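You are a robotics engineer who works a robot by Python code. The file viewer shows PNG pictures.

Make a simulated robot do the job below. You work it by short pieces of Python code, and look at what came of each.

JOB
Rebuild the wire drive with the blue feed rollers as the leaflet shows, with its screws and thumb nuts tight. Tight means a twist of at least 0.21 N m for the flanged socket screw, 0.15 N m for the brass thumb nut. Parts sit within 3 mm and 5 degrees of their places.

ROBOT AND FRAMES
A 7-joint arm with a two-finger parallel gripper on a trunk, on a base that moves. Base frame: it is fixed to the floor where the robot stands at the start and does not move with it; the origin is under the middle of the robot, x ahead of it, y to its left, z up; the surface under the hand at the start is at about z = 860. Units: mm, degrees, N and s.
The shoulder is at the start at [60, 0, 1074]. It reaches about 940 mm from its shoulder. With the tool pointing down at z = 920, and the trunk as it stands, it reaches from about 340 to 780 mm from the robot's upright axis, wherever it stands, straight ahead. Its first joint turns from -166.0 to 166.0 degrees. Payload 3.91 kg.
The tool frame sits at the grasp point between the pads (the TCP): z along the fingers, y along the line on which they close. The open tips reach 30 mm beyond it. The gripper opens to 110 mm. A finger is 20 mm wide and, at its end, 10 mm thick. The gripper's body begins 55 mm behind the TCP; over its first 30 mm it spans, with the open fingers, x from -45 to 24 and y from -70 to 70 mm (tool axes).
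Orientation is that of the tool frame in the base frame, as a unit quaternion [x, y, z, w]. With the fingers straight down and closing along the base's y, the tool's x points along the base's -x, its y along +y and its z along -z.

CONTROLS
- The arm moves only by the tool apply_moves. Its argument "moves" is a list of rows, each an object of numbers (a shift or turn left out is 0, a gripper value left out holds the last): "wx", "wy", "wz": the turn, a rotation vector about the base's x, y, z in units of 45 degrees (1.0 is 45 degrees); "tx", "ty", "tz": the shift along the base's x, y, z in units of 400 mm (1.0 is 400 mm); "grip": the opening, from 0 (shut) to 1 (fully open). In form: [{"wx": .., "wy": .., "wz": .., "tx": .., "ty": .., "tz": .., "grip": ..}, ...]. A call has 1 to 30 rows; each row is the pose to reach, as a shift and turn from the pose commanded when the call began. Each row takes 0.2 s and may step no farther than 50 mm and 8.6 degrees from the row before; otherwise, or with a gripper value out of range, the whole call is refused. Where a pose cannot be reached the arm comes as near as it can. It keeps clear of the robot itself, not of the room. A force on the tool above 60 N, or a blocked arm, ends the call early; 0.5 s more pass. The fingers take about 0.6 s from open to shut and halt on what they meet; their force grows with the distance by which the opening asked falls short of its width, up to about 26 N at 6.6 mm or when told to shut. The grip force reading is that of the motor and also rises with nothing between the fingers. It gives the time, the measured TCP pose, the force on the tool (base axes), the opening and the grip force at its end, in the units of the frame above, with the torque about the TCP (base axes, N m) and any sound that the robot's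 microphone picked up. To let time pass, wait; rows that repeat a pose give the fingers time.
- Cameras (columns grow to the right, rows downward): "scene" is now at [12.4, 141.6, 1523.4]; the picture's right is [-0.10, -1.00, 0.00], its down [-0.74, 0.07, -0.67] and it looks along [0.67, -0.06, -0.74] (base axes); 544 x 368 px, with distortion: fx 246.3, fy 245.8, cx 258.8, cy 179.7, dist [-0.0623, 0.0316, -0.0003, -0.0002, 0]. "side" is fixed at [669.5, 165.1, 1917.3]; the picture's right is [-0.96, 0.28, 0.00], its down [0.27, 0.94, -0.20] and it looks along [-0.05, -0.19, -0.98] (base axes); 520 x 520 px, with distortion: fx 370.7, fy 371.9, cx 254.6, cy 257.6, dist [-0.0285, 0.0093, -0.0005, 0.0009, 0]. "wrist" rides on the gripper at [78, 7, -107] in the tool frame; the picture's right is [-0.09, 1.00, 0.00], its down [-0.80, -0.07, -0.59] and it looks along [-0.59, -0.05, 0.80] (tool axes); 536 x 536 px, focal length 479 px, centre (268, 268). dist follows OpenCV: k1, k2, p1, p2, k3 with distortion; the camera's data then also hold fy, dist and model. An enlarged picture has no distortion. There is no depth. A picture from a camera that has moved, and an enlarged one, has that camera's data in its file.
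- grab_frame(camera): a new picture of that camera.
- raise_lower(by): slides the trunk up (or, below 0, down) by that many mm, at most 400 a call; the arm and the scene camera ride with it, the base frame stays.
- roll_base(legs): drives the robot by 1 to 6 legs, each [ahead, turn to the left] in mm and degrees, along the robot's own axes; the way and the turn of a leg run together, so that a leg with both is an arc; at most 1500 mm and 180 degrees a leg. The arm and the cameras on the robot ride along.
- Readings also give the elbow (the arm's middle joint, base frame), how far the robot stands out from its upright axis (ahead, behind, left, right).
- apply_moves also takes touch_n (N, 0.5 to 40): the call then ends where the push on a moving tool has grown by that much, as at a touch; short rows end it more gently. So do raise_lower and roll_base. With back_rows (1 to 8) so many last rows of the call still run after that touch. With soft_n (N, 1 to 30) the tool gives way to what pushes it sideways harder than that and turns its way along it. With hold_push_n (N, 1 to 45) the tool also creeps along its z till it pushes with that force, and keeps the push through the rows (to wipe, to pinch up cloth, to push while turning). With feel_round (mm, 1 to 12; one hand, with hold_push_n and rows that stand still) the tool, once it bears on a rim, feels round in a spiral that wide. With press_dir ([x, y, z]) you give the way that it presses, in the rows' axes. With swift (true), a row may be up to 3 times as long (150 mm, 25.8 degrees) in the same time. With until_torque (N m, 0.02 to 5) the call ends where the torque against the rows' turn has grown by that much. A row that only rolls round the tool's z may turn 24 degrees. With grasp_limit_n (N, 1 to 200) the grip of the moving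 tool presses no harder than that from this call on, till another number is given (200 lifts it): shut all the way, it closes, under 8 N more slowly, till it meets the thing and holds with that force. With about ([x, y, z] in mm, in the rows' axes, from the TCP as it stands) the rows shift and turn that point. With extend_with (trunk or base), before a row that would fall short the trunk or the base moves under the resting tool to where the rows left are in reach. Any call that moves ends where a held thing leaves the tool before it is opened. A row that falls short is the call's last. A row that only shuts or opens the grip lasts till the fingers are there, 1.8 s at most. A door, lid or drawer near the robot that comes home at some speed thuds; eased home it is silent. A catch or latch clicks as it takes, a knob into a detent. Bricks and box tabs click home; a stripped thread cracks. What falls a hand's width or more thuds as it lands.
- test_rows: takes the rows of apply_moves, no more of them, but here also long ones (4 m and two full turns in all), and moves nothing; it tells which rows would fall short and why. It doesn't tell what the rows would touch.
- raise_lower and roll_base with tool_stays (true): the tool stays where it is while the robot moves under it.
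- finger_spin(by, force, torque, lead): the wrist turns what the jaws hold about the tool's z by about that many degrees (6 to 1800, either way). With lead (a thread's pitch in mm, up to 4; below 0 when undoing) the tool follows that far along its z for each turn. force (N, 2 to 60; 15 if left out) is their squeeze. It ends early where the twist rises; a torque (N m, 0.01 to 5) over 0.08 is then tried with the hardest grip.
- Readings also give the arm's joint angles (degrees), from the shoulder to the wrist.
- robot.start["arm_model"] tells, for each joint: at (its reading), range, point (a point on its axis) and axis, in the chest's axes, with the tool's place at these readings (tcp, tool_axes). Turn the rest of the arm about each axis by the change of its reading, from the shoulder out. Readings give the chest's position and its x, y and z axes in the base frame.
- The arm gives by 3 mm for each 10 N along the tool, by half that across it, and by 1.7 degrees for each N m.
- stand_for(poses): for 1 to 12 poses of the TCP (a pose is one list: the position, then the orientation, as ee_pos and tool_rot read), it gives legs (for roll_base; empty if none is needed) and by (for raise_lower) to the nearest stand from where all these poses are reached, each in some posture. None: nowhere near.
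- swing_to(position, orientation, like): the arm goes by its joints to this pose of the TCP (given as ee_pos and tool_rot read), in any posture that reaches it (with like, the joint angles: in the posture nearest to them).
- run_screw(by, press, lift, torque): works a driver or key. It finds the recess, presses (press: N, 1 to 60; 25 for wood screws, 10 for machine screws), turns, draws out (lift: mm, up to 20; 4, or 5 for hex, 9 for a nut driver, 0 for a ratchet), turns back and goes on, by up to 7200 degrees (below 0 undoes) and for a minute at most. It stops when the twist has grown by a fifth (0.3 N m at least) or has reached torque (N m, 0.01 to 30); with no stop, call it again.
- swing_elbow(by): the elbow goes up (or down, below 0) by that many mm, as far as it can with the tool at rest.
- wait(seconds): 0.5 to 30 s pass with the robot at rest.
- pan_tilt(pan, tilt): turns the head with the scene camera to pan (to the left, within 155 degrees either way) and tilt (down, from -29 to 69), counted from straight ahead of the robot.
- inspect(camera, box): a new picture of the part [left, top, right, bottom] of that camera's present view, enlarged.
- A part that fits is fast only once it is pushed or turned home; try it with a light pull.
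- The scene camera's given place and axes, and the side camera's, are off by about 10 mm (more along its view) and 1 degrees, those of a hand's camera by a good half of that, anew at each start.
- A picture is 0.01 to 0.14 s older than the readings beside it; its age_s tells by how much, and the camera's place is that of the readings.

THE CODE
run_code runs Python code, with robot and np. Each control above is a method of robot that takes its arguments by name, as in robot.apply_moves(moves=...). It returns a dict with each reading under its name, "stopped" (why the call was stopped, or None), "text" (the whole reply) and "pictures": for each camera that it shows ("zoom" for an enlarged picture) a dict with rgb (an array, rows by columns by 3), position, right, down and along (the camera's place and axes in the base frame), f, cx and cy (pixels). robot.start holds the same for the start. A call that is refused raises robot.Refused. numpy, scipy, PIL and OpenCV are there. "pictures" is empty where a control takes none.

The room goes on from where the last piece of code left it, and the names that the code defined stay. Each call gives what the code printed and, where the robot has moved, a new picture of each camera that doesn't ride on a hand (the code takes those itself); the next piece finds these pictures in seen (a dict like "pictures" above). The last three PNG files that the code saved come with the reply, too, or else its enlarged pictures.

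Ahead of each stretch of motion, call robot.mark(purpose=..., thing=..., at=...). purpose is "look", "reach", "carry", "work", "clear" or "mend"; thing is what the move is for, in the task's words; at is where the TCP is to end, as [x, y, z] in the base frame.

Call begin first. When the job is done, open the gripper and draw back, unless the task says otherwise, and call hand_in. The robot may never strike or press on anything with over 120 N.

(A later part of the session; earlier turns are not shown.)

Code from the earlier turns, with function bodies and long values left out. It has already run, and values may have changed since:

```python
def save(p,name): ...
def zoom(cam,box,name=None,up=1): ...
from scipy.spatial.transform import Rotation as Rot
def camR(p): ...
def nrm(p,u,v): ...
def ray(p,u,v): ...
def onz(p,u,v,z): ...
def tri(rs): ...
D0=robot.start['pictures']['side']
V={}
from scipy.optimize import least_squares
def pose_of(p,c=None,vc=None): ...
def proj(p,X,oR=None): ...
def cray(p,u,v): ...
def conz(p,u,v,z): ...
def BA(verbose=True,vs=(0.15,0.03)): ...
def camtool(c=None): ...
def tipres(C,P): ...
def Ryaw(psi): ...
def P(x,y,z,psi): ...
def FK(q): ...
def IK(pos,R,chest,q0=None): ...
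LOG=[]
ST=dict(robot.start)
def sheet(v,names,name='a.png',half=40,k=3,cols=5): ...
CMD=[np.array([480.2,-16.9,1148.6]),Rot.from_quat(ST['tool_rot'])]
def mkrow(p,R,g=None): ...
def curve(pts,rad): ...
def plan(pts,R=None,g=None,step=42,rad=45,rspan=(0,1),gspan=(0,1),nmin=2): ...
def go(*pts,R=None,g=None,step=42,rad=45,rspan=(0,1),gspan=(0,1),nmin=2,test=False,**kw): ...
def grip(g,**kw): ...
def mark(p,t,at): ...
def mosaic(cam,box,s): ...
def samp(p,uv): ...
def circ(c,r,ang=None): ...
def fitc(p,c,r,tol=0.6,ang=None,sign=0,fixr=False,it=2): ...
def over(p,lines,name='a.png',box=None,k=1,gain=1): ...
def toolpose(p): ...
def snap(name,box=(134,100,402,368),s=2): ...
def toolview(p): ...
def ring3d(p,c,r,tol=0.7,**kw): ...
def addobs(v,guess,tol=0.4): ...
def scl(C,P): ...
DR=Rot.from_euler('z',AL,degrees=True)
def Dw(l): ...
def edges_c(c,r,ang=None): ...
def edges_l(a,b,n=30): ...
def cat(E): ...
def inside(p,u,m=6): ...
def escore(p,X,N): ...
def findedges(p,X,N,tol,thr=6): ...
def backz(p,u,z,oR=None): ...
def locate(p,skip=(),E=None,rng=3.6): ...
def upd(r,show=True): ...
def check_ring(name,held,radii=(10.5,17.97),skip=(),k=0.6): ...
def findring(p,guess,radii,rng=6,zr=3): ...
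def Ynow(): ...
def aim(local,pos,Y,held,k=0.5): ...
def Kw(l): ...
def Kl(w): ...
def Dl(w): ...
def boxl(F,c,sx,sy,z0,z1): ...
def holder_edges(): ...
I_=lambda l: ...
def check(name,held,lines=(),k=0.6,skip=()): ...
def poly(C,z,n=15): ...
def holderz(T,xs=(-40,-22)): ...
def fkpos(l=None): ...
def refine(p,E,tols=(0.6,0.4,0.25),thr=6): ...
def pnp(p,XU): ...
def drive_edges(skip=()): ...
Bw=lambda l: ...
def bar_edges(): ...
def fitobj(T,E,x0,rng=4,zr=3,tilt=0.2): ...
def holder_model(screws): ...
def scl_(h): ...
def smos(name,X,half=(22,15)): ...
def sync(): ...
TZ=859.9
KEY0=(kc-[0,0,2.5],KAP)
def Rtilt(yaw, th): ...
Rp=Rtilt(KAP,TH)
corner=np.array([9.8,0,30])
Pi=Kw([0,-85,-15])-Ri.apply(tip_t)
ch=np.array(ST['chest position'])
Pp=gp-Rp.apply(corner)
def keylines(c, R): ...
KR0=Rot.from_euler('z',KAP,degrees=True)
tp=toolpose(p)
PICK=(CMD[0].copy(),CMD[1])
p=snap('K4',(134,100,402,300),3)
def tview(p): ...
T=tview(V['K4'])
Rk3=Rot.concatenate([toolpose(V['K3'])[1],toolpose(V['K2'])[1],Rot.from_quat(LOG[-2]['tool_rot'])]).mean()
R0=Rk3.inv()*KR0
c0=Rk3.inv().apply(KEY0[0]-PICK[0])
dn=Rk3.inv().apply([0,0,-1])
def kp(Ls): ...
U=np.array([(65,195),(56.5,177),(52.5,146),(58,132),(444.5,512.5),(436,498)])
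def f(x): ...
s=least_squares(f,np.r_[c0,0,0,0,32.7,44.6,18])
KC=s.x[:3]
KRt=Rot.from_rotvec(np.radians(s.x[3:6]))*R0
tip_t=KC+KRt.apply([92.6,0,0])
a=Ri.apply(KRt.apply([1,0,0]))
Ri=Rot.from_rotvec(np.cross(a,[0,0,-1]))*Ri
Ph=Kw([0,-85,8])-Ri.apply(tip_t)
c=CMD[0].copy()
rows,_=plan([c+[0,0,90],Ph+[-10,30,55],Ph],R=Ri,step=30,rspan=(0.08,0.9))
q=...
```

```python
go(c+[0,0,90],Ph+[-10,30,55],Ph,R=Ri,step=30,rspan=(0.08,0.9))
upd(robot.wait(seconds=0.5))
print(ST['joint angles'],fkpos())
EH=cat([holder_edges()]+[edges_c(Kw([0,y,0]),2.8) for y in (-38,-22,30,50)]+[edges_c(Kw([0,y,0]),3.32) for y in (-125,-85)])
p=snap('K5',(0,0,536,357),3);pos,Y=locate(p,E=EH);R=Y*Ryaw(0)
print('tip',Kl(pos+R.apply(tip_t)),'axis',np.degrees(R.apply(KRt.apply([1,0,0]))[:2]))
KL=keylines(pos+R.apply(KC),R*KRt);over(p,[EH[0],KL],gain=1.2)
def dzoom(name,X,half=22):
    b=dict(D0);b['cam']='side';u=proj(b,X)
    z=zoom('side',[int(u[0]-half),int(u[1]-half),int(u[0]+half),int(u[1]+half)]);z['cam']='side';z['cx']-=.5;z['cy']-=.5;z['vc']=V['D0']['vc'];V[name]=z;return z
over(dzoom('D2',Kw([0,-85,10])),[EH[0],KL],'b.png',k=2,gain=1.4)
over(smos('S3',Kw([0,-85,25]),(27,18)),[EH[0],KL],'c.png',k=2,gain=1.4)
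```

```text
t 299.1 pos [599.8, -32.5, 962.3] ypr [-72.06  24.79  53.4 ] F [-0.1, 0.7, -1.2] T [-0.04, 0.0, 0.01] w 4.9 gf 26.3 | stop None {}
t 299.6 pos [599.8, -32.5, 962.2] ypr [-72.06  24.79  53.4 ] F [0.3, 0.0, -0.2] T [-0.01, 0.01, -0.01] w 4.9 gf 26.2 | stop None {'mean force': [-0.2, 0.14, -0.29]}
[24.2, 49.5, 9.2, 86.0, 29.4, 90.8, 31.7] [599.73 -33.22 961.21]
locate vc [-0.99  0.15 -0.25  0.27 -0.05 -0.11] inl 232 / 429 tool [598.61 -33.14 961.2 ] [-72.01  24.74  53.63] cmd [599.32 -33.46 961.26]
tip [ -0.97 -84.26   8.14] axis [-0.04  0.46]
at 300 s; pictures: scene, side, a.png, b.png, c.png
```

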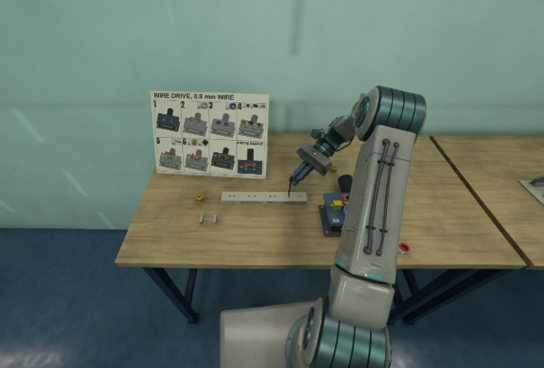

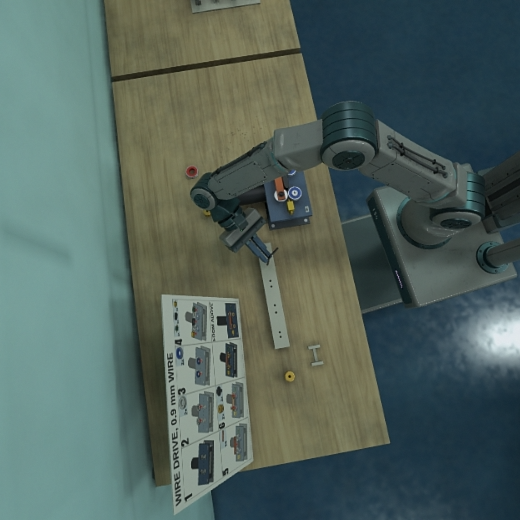

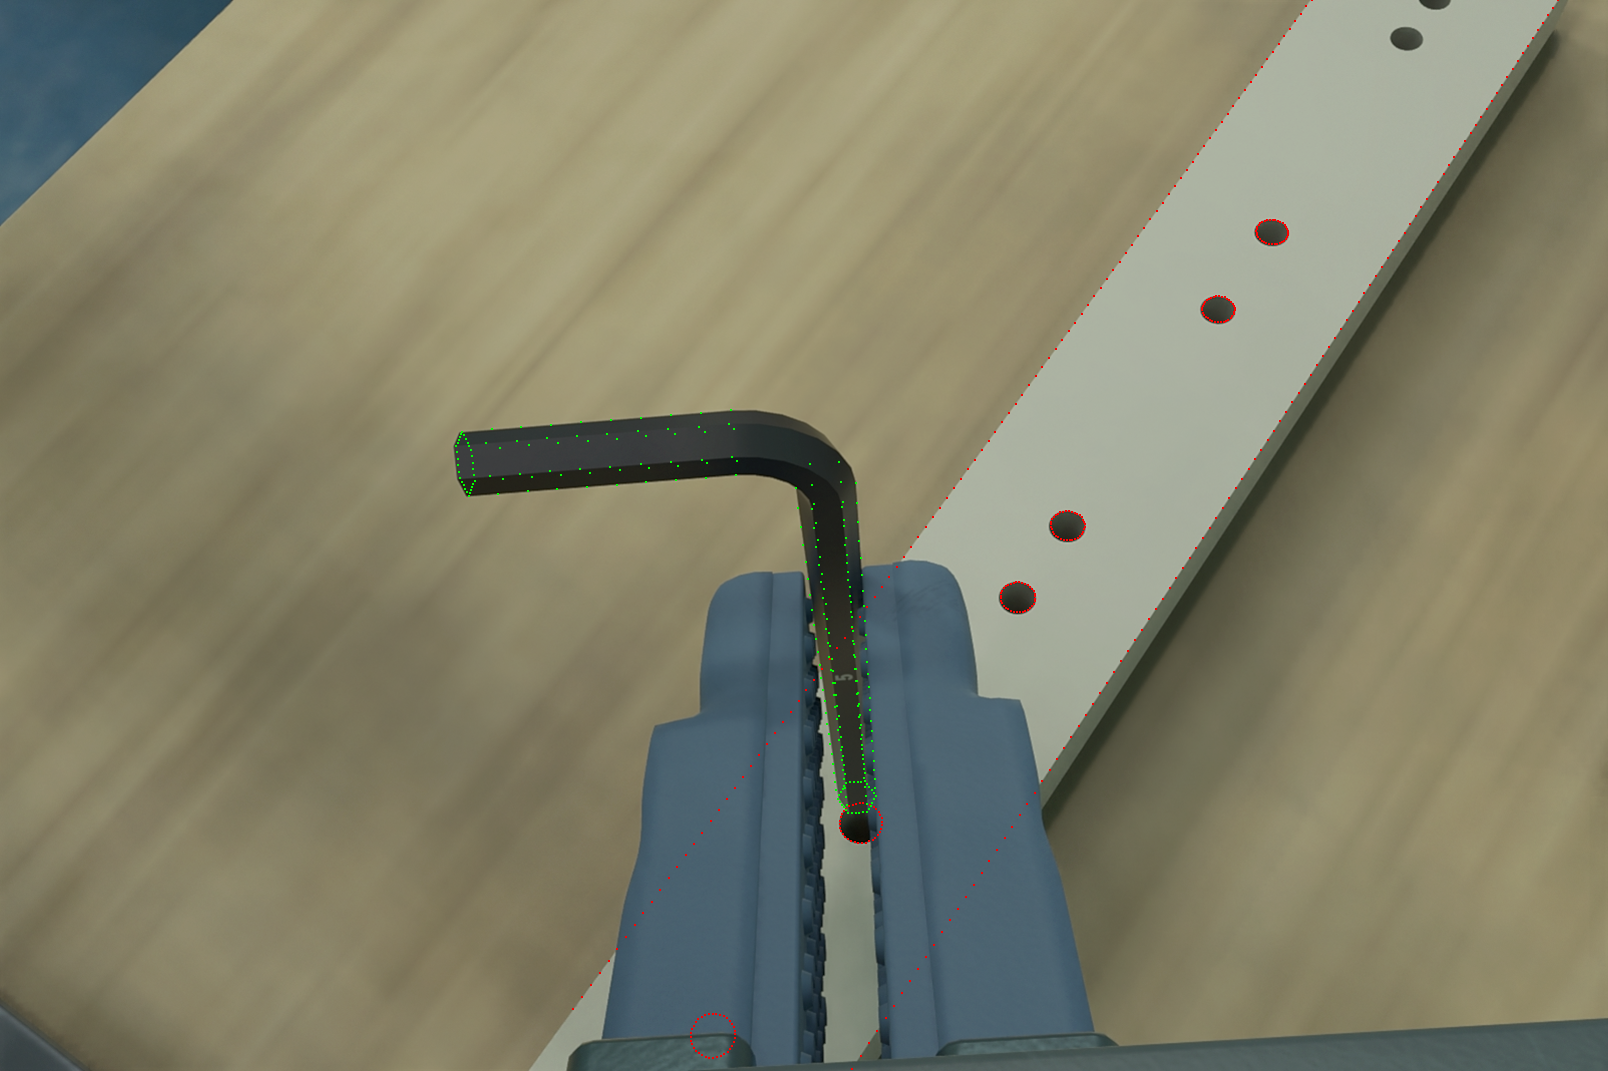

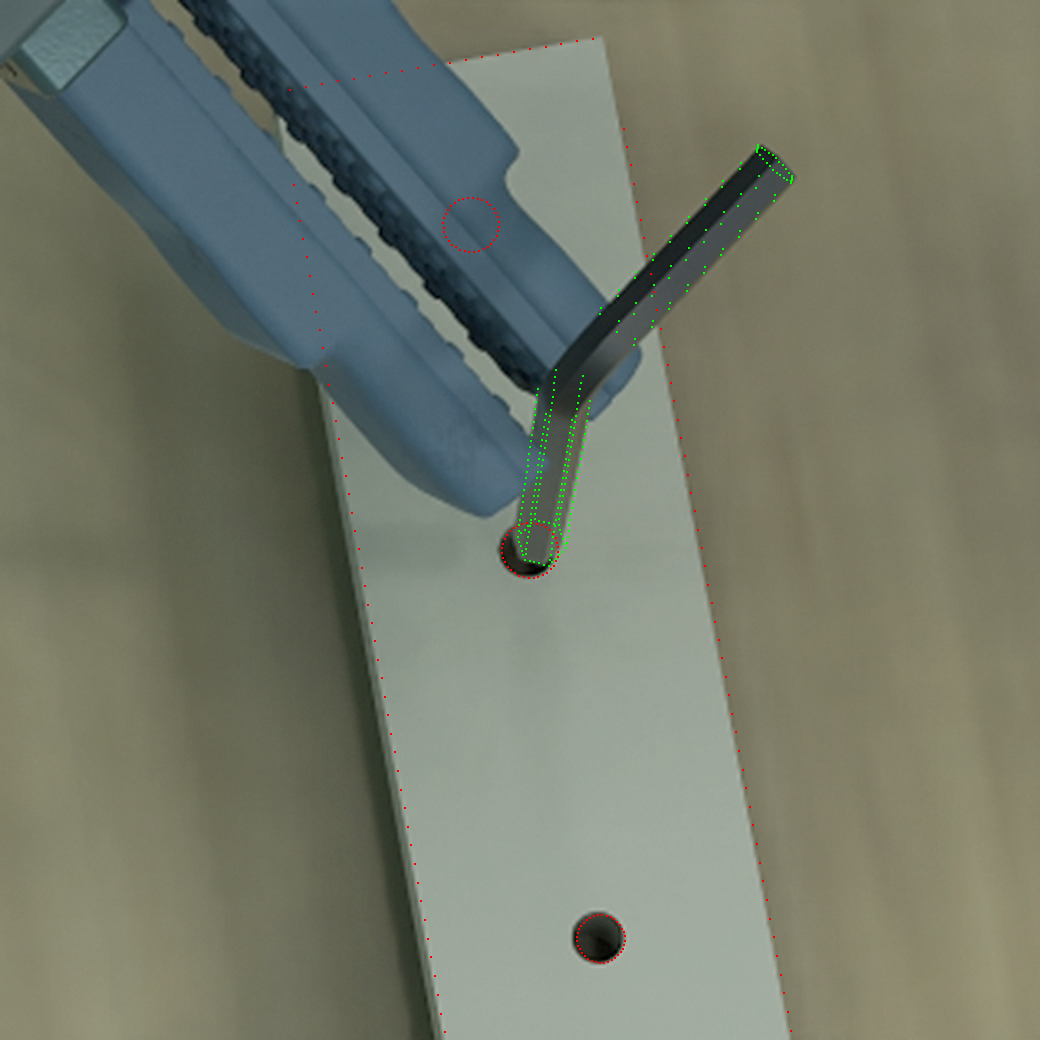

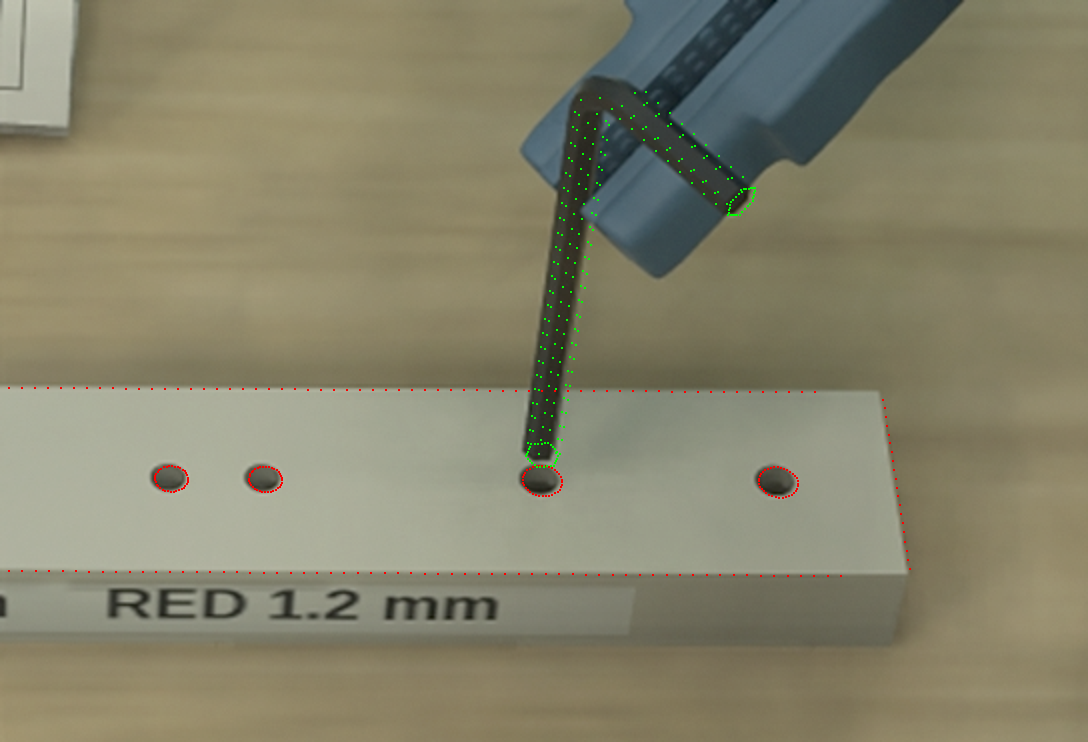

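```python
def keycheck(name):
    p=snap(name,(0,0,536,357),3);pos,Y=locate(p,E=EH);R=Y*Ryaw(0);l=Kl(pos+R.apply(tip_t))
    print('tip',l,'axis',np.degrees(R.apply(KRt.apply([1,0,0]))[:2]))
    KL=keylines(pos+R.apply(KC),R*KRt);over(p,[EH[0],KL],gain=1.3,box=(430,380,1100,900),k=1.5)
    over(dzoom('D2',Kw([0,-85,10]),14),[EH[0],KL],'b.png',k=1.5,gain=1.4);return l
go(CMD[0]+DR.apply([0.6,-0.5,-6]),step=3)
l=keycheck('K6')
```

```text
t 300.4 pos [599.7, -33.9, 955.8] ypr [-72.12  24.86  53.48] F [0.6, -0.6, -0.4] T [0.0, 0.01, -0.01] w 4.9 gf 25.6 | stop None {}
locate vc [-1.56 -0.29  0.03  0.16  0.03 -0.04] inl 227 / 424 tool [599.54 -33.08 956.29] [-72.03  24.77  53.64] cmd [599.87 -34.03 955.26]
tip [ -0.09 -84.1    3.24] axis [-0.08  0.46]
at 300 s; pictures: scene, side, a.png, b.png
```

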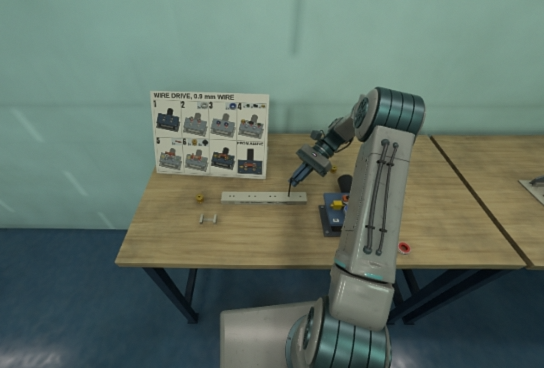

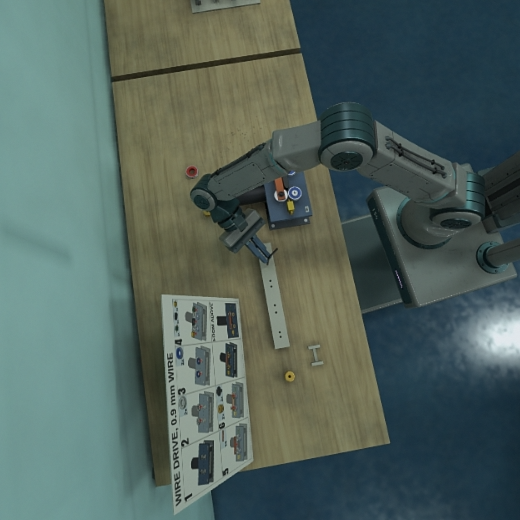

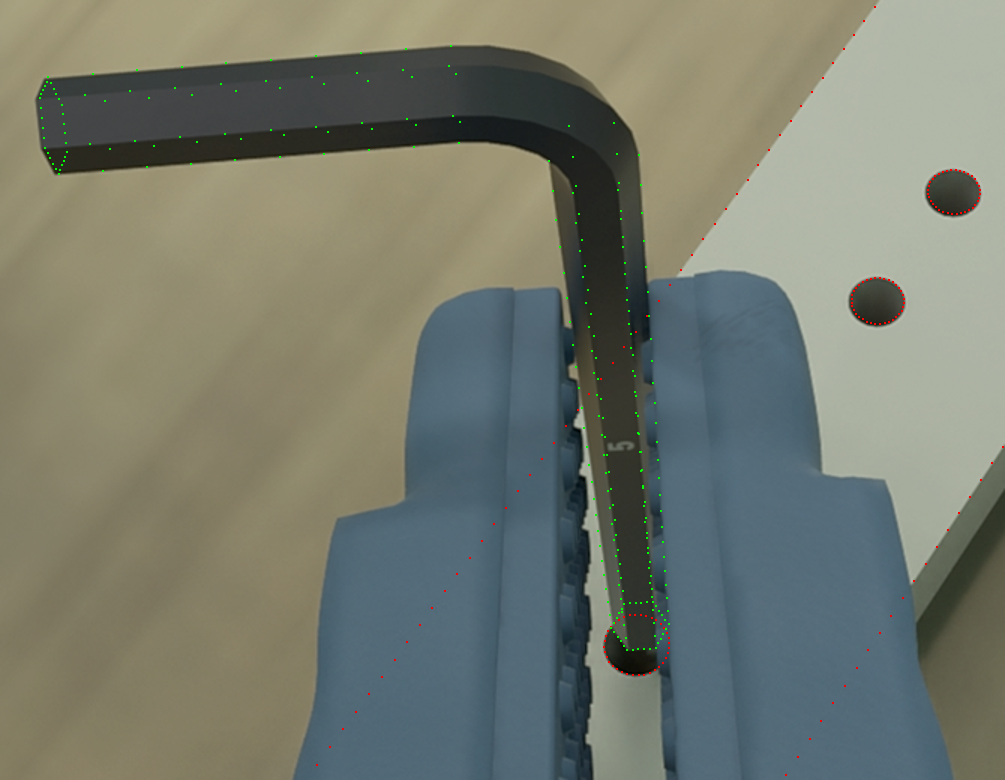

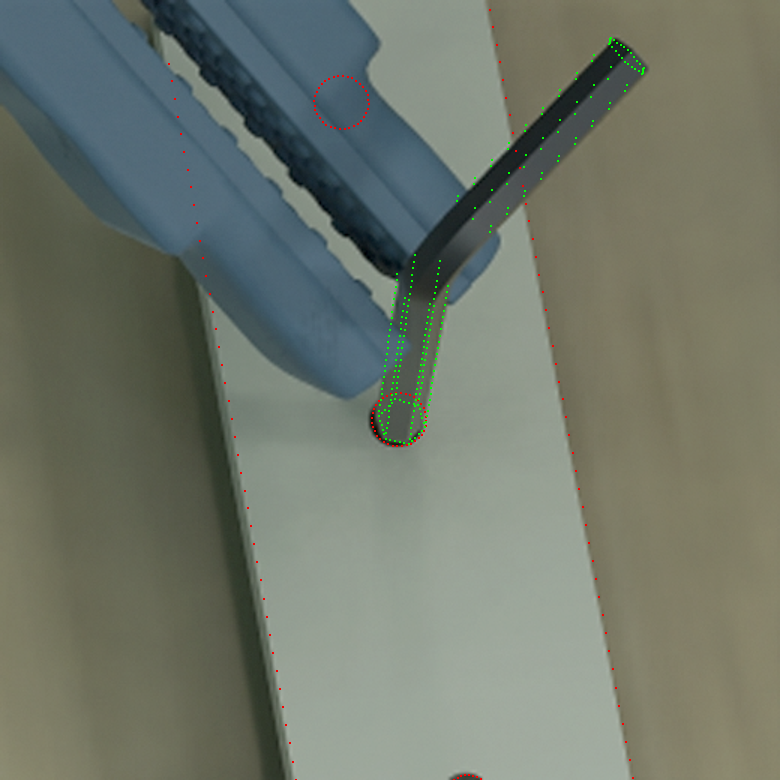

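```python
go(CMD[0]+DR.apply([0.0,-0.6,-1.3]),step=3)
l=keycheck('K7')
```

```text
t 301.0 pos [599.4, -34.1, 953.3] ypr [-72.13  24.67  53.47] F [0.2, 0.1, -0.7] T [-0.03, 0.01, 0.01] w 4.9 gf 25.5 | stop None {}
locate vc [-1.7   0.72  0.23  0.19 -0.03 -0.18] inl 228 / 422 tool [599.75 -34.18 954.28] [-72.06  24.78  53.6 ] cmd [599.8  -34.62 953.96]
tip [  0.21 -85.23   1.22] axis [-0.11  0.41]
at 301 s; pictures: scene, side, a.png, b.png
```

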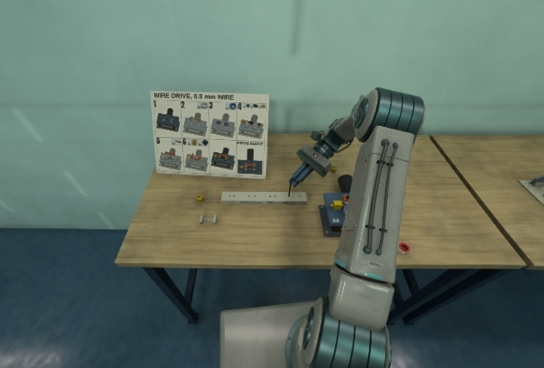

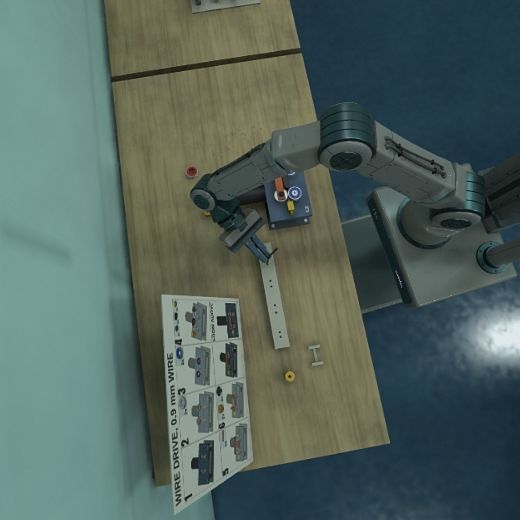

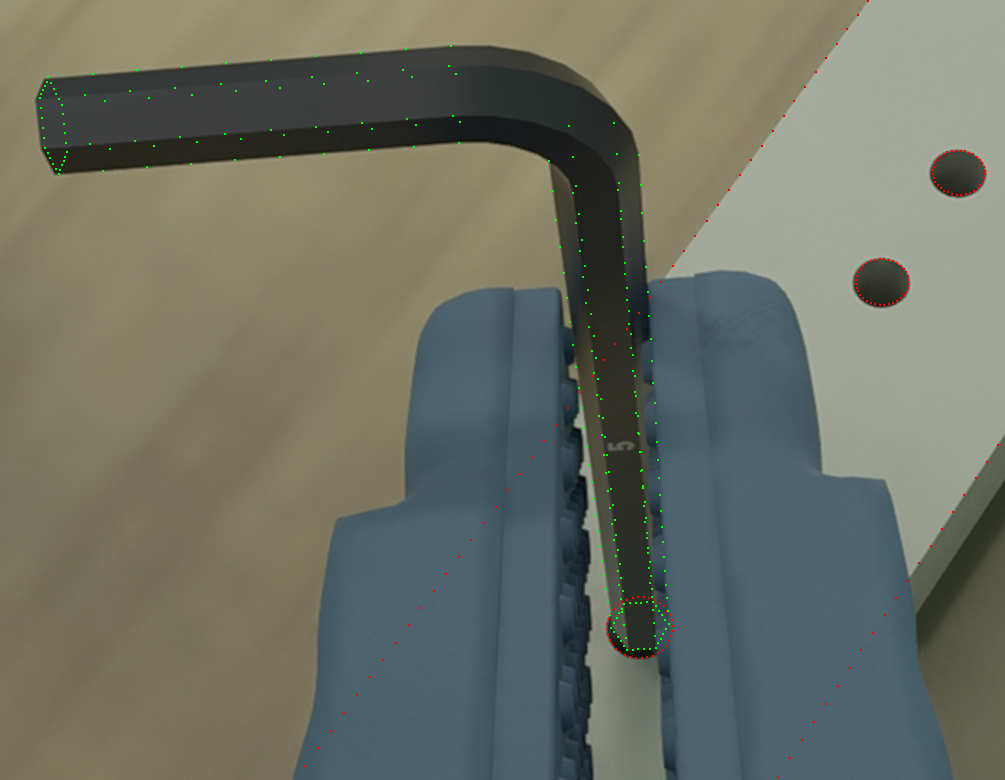

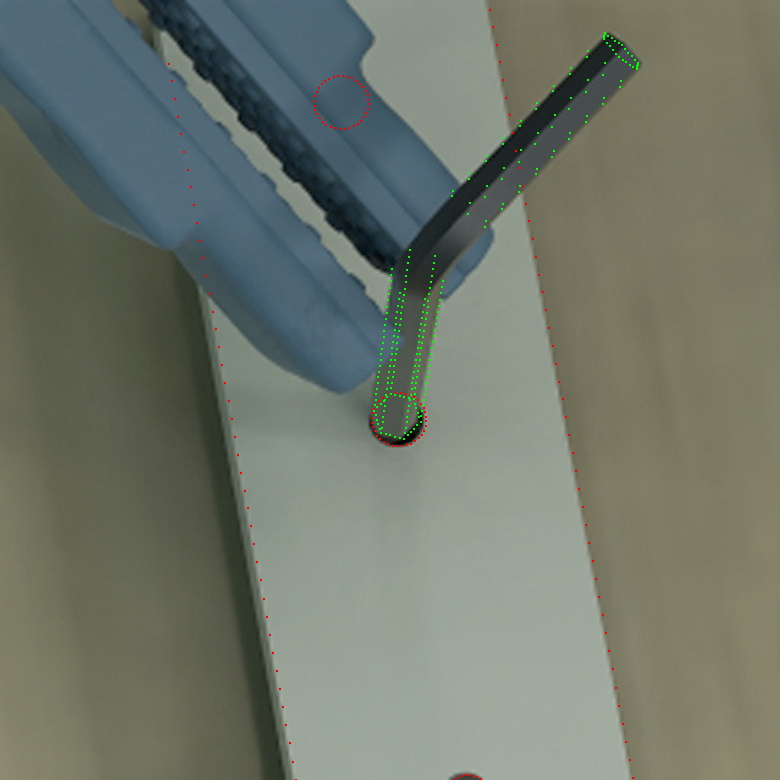

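```python
c=CMD[0].copy()
r=go(c+DR.apply([-0.1,0.2,-22]),step=2,touch_n=2.5)
l=keycheck('K8')
```

```text
t 304.8 pos [599.7, -34.0, 933.2] ypr [-72.09  24.99  53.56] F [-0.4, -0.4, 0.9] T [0.04, 0.02, 0.02] w 4.9 gf 26.2 | stop stopped in row 15: the force on the tool changed by as much as was asked; the commanded pose now lies on the row's line, as far along as the tool got {}
locate vc [-0.47  0.57  0.08  0.12 -0.06 -0.15] inl 207 / 402 tool [599.29 -34.44 932.65] [-72.06  24.78  53.65] cmd [599.7 -34.  933.2]
tip [ -0.23 -85.49 -20.39] axis [-0.11  0.45]
at 305 s; pictures: scene, side, a.png, b.png
```

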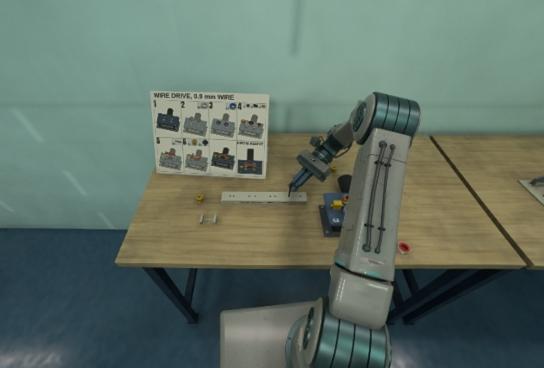

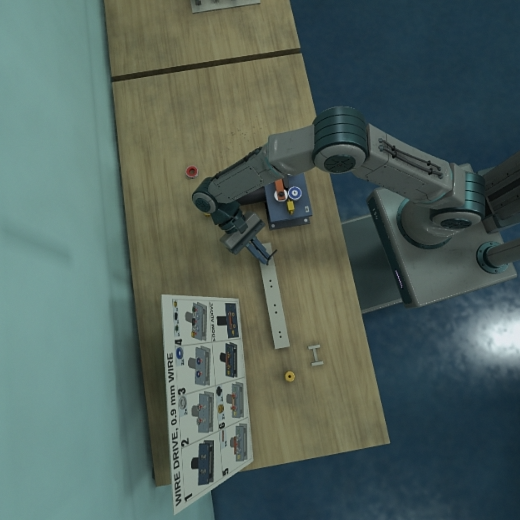

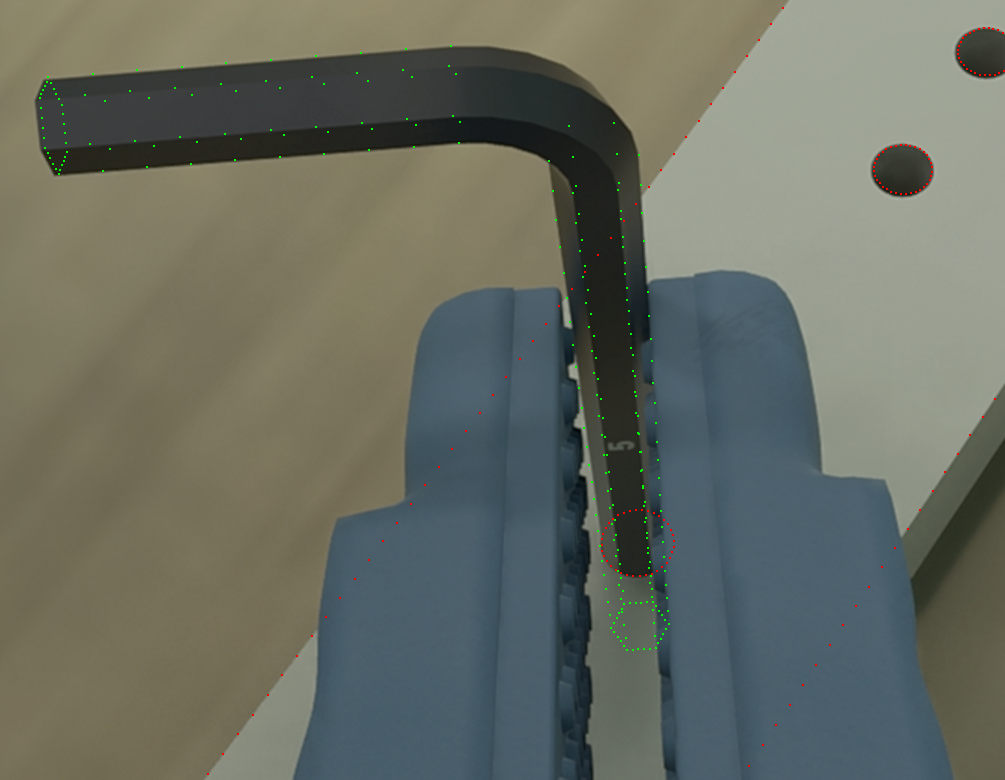

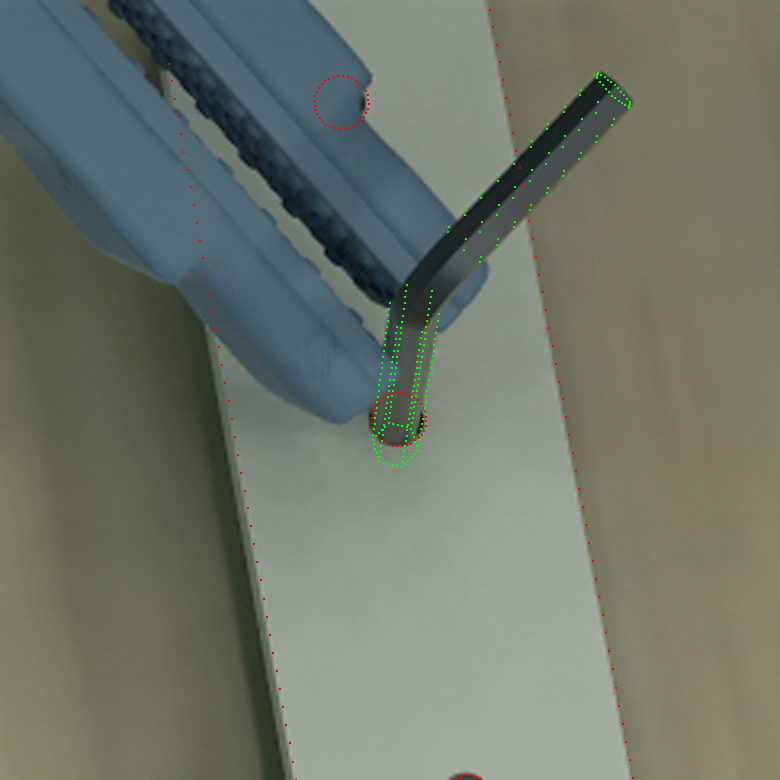

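```python
CMD[0]=toolpose(V['K8'])[0];INS=(CMD[0].copy(),CMD[1])
mark('clear','hex key',CMD[0]);grip(20)
p=snap('K9',(0,0,536,357),3);pos,Y=locate(p,E=EH)
tp=toolpose(V['K8']);KWc=tp[0]+tp[1].apply(KC);KWR=tp[1]*KRt;KL=keylines(KWc,KWR)
over(p,[KL],gain=1.3,box=(330,330,1100,900),k=1.5)
over(dzoom('D2',Kw([0,-85,40]),22),[EH[0],KL],'b.png',k=2,gain=1.4)
z=smos('S3',Kw([0,-85,25]),(27,18));locate(z,E=EH,rng=2);over(z,[EH[0],KL],'c.png',k=2,gain=1.4)
```

```text
t 305.3 pos [599.7, -34.1, 933.0] ypr [-72.09  24.99  53.56] F [-0.5, 0.0, -0.5] T [0.01, 0.0, 0.03] w 20.2 gf 0.1 | stop None {'mean force': [0.04, -0.15, 0.6]}
locate vc [ 0.25  0.37 -0.45  0.21  0.16 -0.16] inl 220 / 401 tool [599.49 -34.42 932.11] [-72.28  24.91  53.83] cmd [599.29 -34.44 932.65]
locate vc [ 1.41 -0.02  2.25  0.03  0.18 -0.08] inl 128 / 288 tool [ 163.74  130.85 1435.48] [155.17 -77.54 -29.19] cmd [599.29 -34.44 932.65]
at 305 s; pictures: scene, side, a.png, b.png, c.png
```

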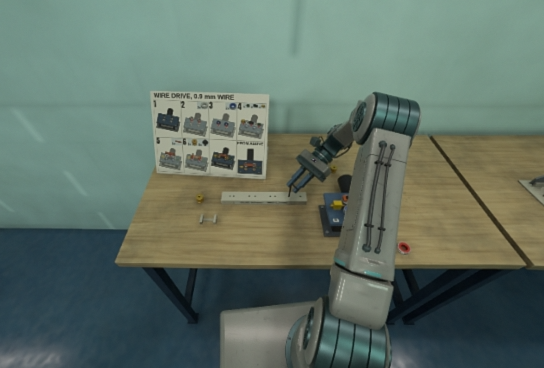

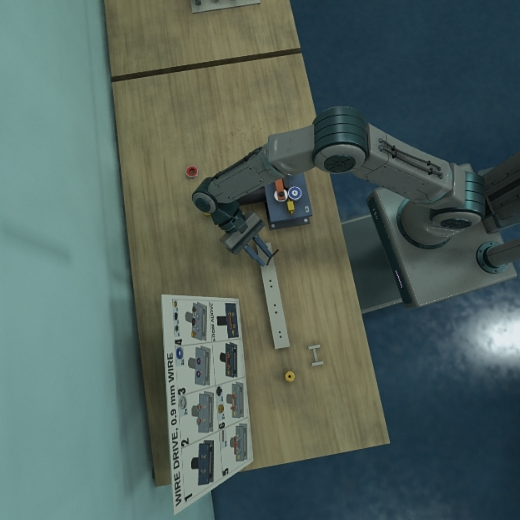

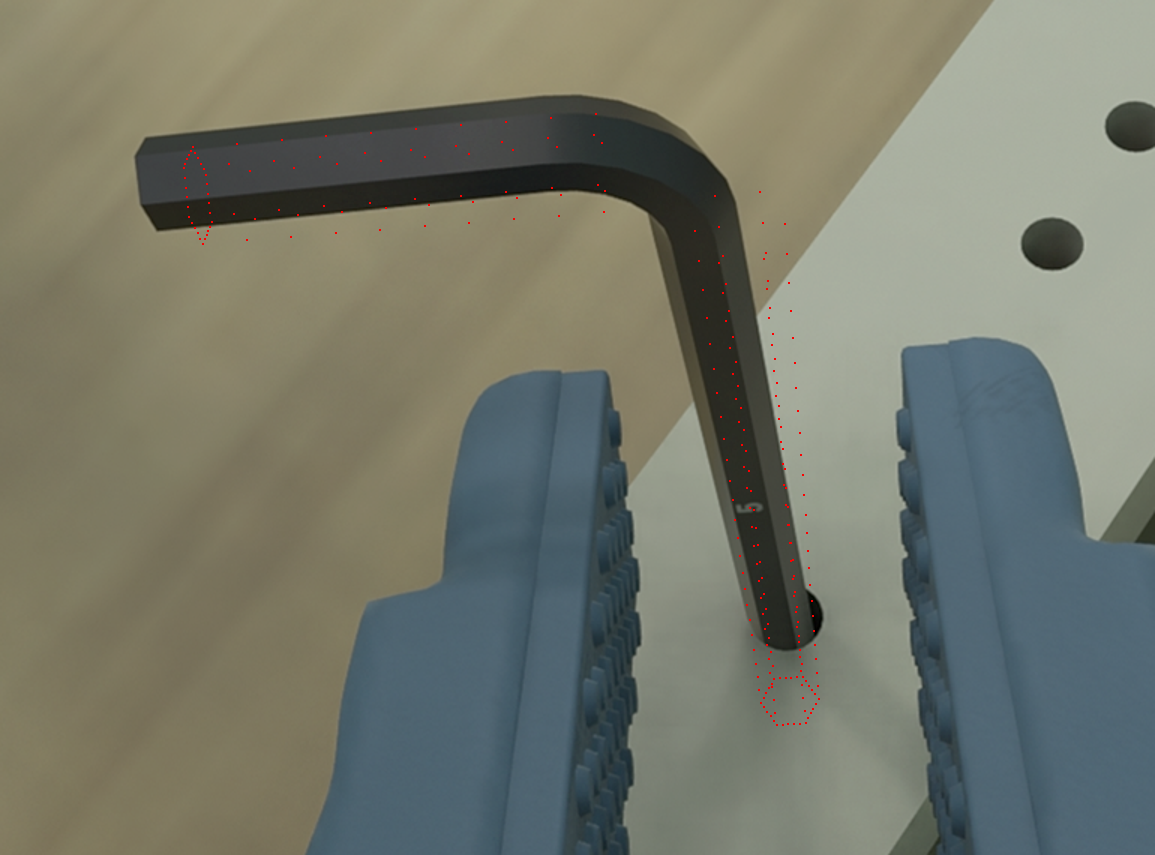

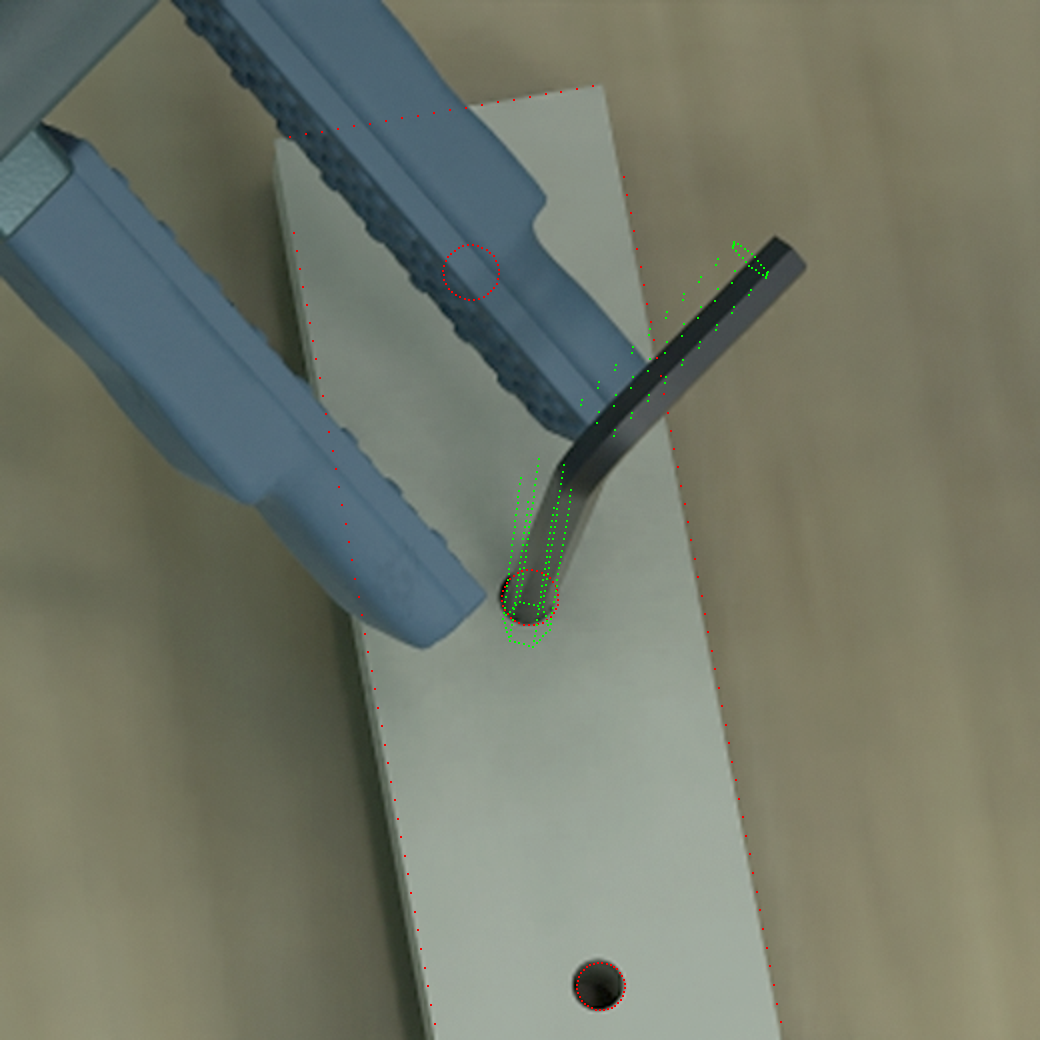

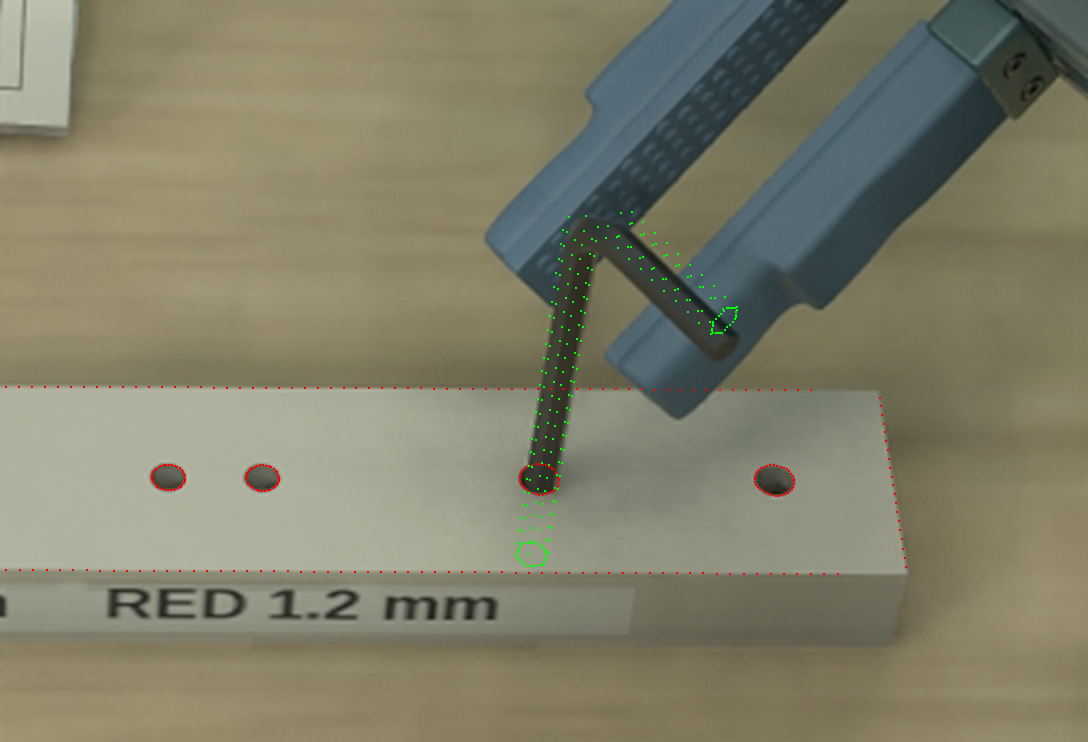

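```python
LS=32.8
HEX=[(2.887*np.cos(a),2.887*np.sin(a)) for a in np.radians(np.arange(0,360,60))]
def sil(p,c,R,lr,sr,ends=True):
    # silhouette samples (key frame) with tangent directions
    X=[];Tn=[]
    for leg,rg in ((0,lr),(1,sr)):
        if rg is None: continue
        pt=(lambda s,o,h:[s,o,h]) if leg==0 else (lambda s,o,h:[-o,-s,h])
        a,b=proj(p,c+R.apply([pt(rg[0],0,0),pt(rg[1],0,0)]));d=(b-a)/np.linalg.norm(b-a);n=np.array([-d[1],d[0]])
        off=[(proj(p,c+R.apply(pt(np.mean(rg),*e)))-a)@n for e in HEX]
        for j in (np.argmin(off),np.argmax(off)):
            for s in np.linspace(*rg,25): X.append(pt(s,*HEX[j]));Tn.append(pt(1,0,0))
    return np.array(X,float),np.array(Tn,float)
def fitkey(c,R,views,pts,tols=(8,4,2.5),prior=(20,10),pivot=(0,0,0)):
    pv=np.array(pivot,float);x=np.zeros(6)
    def ps(x):
        Rn=Rot.from_rotvec(np.radians(x[3:]))*R;return c+R.apply(pv)+x[:3]-Rn.apply(pv),Rn
    def fp(x):
        cc,RR=ps(x);return np.concatenate([(proj(p,cc+RR.apply(X))-uv)/0.5 for p,X,uv in pts]+[x[:3]/prior[0],x[3:]/prior[1]])
    if pts: x=least_squares(fp,x).x
    for tol in tols:
        M=[];cc,RR=ps(x)
        for p,lr,sr in views:
            X,Tn=sil(p,cc,RR,lr,sr);u=proj(p,cc+RR.apply(X));d=proj(p,cc+RR.apply(X+Tn))-u;d/=np.linalg.norm(d,axis=1)[:,None];n=np.c_[-d[:,1],d[:,0]]
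            s=np.linspace(-tol,tol,41);G=np.linalg.norm(np.gradient(samp(p,u[:,None]+n[:,None]*s[None,:,None]),axis=1),axis=2);j=G.argmax(1);ok=(j>0)&(j<40)&inside(p,u)
            M.append((p,X[ok],(u+n*s[j][:,None])[ok],n[ok]))
        def f(x):
            cc,RR=ps(x);return np.concatenate([((proj(p,cc+RR.apply(X))-u)*n).sum(1)/0.7 for p,X,u,n in M]+[fp(x)])
        s=least_squares(f,x,loss='cauchy');x=s.x
    print('fitkey',x,'inl',(np.abs(s.fun)<1.2).mean().round(2),'pts',fp(x)[:-6]*0.5);return ps(x)
p=V['K9'];cv=lambda a,b:np.array([a/1.5+329.8,b/1.5+329.8]);K_=kp(LS)
locate(V['D2'],E=EH,rng=2)
pts=[(p,K_[0],cv(157,231)),(p,K_[1],cv(141,205)),(p,K_[2],cv(135,157)),(p,K_[3],cv(146,137)),(p,[45.5,0,2.5],cv(749,508)),(V['D2'],[0,-LS,0],np.array([395.6,125.3]))]
KWc2,KWR2=fitkey(KWc,KWR,[(p,(12,66),(10,30)),(V['D2'],(20,62),(10,30)),(V['S3'],(12,66),(12,29))],pts,prior=(0.7,5),pivot=(82,0,0))
print(KWc2,'tip',Kl(KWc2+KWR2.apply([92.6,0,0])),'axis',np.degrees(KWR2.apply([1,0,0])[:2]),'short',KWR2.apply([0,-1,0]))
KL=keylines(KWc2,KWR2);over(p,[KL],gain=1.3,box=(330,330,1100,900),k=1.2);over(V['D2'],[KL],'b.png',k=1.4,gain=1.4);over(V['S3'],[KL],'c.png',k=1.4,gain=1.4)
```

```text
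locate vc [ 0.27 -0.71  0.15  0.04  0.02 -0.05] inl 111 / 219 tool [ 657.55  135.26 1764.35] [ 83.99  12.16 -46.62] cmd [599.29 -34.44 932.65]
fitkey [ 0.06  0.39 -0.49  0.   -2.96 -0.21] inl 0.85 pts [ 1.85  0.1   1.49 -0.64  1.51 -0.66  1.48  0.    1.27  0.15 -4.03  2.89]
[581.22  -9.82 952.01] tip [  0.33 -85.04 -20.86] axis [2.85 0.45] short [-0.86 -0.5  -0.05]
at 305 s; pictures: a.png, b.png, c.png
```

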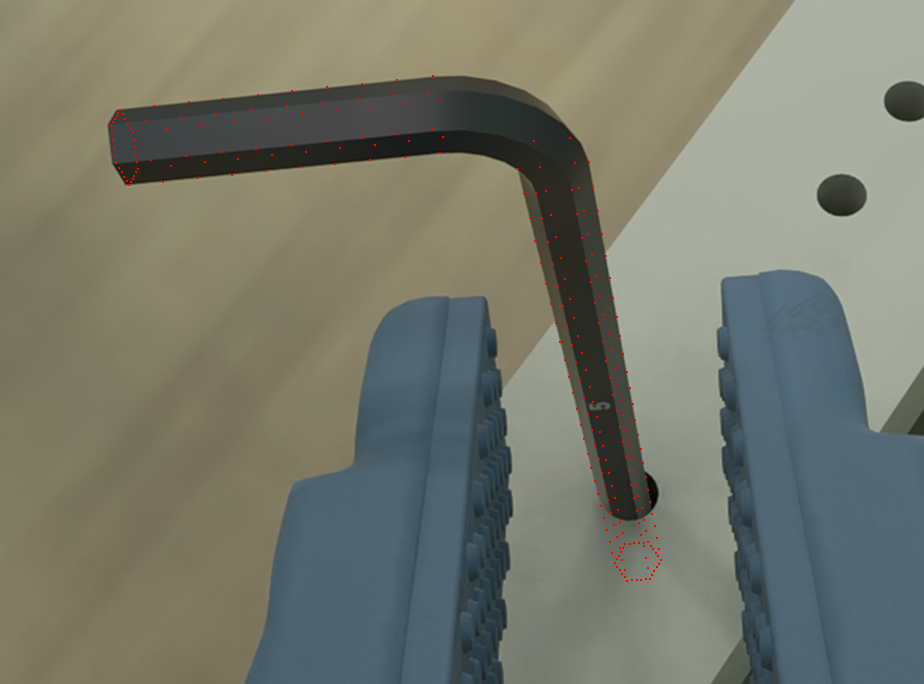

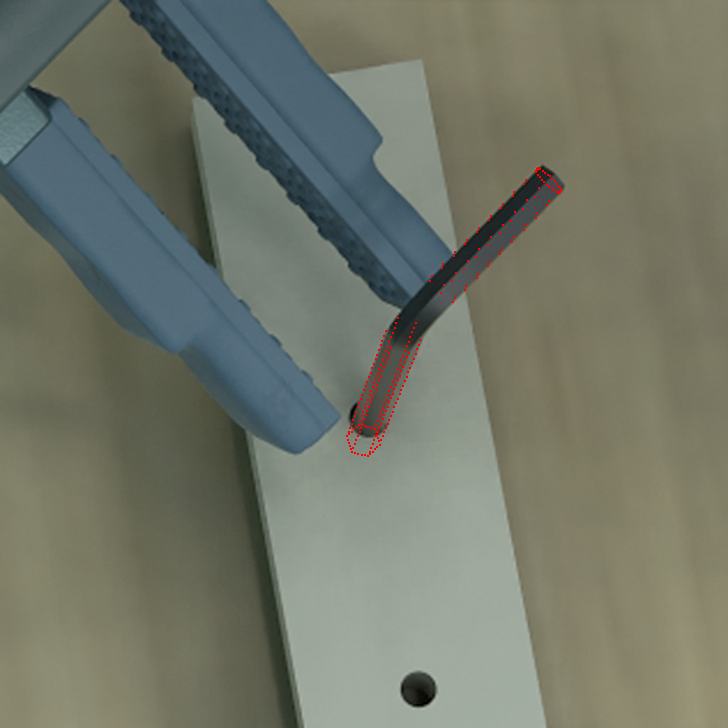

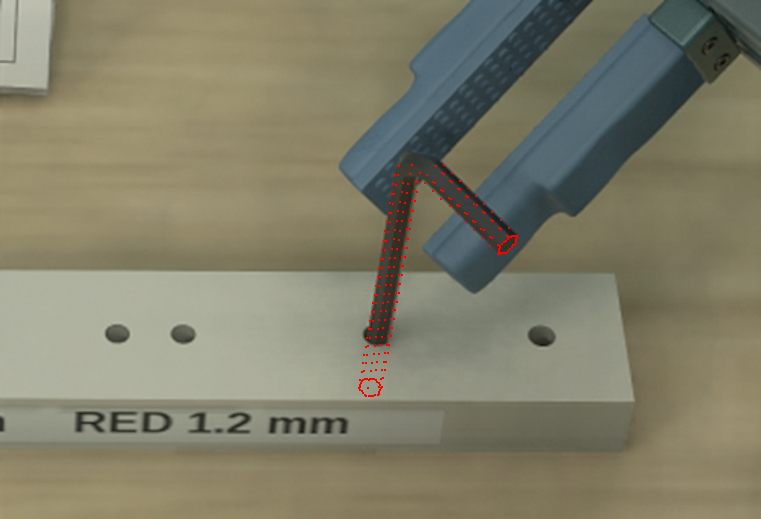

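```python
KRg=Rot.from_matrix(np.array([[0,0,1.],[1,0,0],[0,1,0]]).T)   # key axes in the tool: long leg along z, short along -x
KCg=np.array([3.0,0,3.0])
Rg=KWR2*KRg.inv();Pg=KWc2-Rg.apply(KCg);print(Pg,(Rg*Ryaw(0).inv()).as_euler('zyx',degrees=True))
def clearance(rows,KL,g):
    out=[];prev=(CMD[0],CMD[1])
    for r in rows:
        pp=CMD[0]+400*np.array([r['tx'],r['ty'],r['tz']]);R=Rot.from_rotvec(np.radians(45*np.array([r['wx'],r['wy'],r['wz']])))*CMD[1]
        q=R.inv().apply(KL-pp);q[:,1]=np.abs(q[:,1]);lo=np.array([-11,g/2,-55]);hi=np.array([11,g/2+17,30])
        out.append(np.linalg.norm(np.maximum(0,np.maximum(lo-q,q-hi)),axis=1).min())
    return np.array(out)
c=CMD[0].copy();w1=c-CMD[1].apply([0,0,30]);hov=Pg-Rg.apply([0,0,40])
wp=[w1,w1+[-8,10,58],hov]
rows,_=plan(wp,R=Rg,rspan=(0.15,0.95),rad=25);cl=clearance(rows,KL,20);print(len(rows),cl)
assert cl.min()>3.5
mark('reach','hex key',Pg)
go(*wp,R=Rg,rspan=(0.15,0.95),rad=25);print(ST['joint angles'],ST['elbow'])
p=snap('K10',(0,0,536,357),3);pos,Y=locate(p,E=EH);over(p,[EH[0],KL],gain=1.2,k=0.8)
R=Y*Ryaw(0);print(R.inv().apply(KWc2-pos),np.degrees((R.inv()*Rg).as_rotvec()))
```

```text
[578.48 -11.35 954.86] [-149.9    -2.86    0.45]
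19 [ 4.93  5.88  8.66 13.28 15.76 13.39 11.92 12.49 15.02 18.04 20.41 21.46 20.52 18.47 15.41 12.91 12.46 13.43 13.78]
t 309.5 pos [576.1, -12.0, 995.4] ypr [-149.71   -3.41    0.57] F [-0.5, 0.9, -0.2] T [0.03, 0.03, 0.02] w 20.2 gf 0.0 | stop None {}
[-17.0, 20.7, -22.5, 115.5, 12.7, 42.6, 136.6] [292.9, 35.1, 1415.4]
locate vc [ 0.61  0.37 -0.17 -0.23  0.19  0.03] inl 224 / 291 tool [576.63 -11.95 994.64] [-149.58   -3.13    0.38] cmd [576.49 -11.67 994.81]
[ 2.88 -0.44 42.83] [ 0.2  -0.2   0.32]
at 310 s; pictures: scene, side, a.png
```

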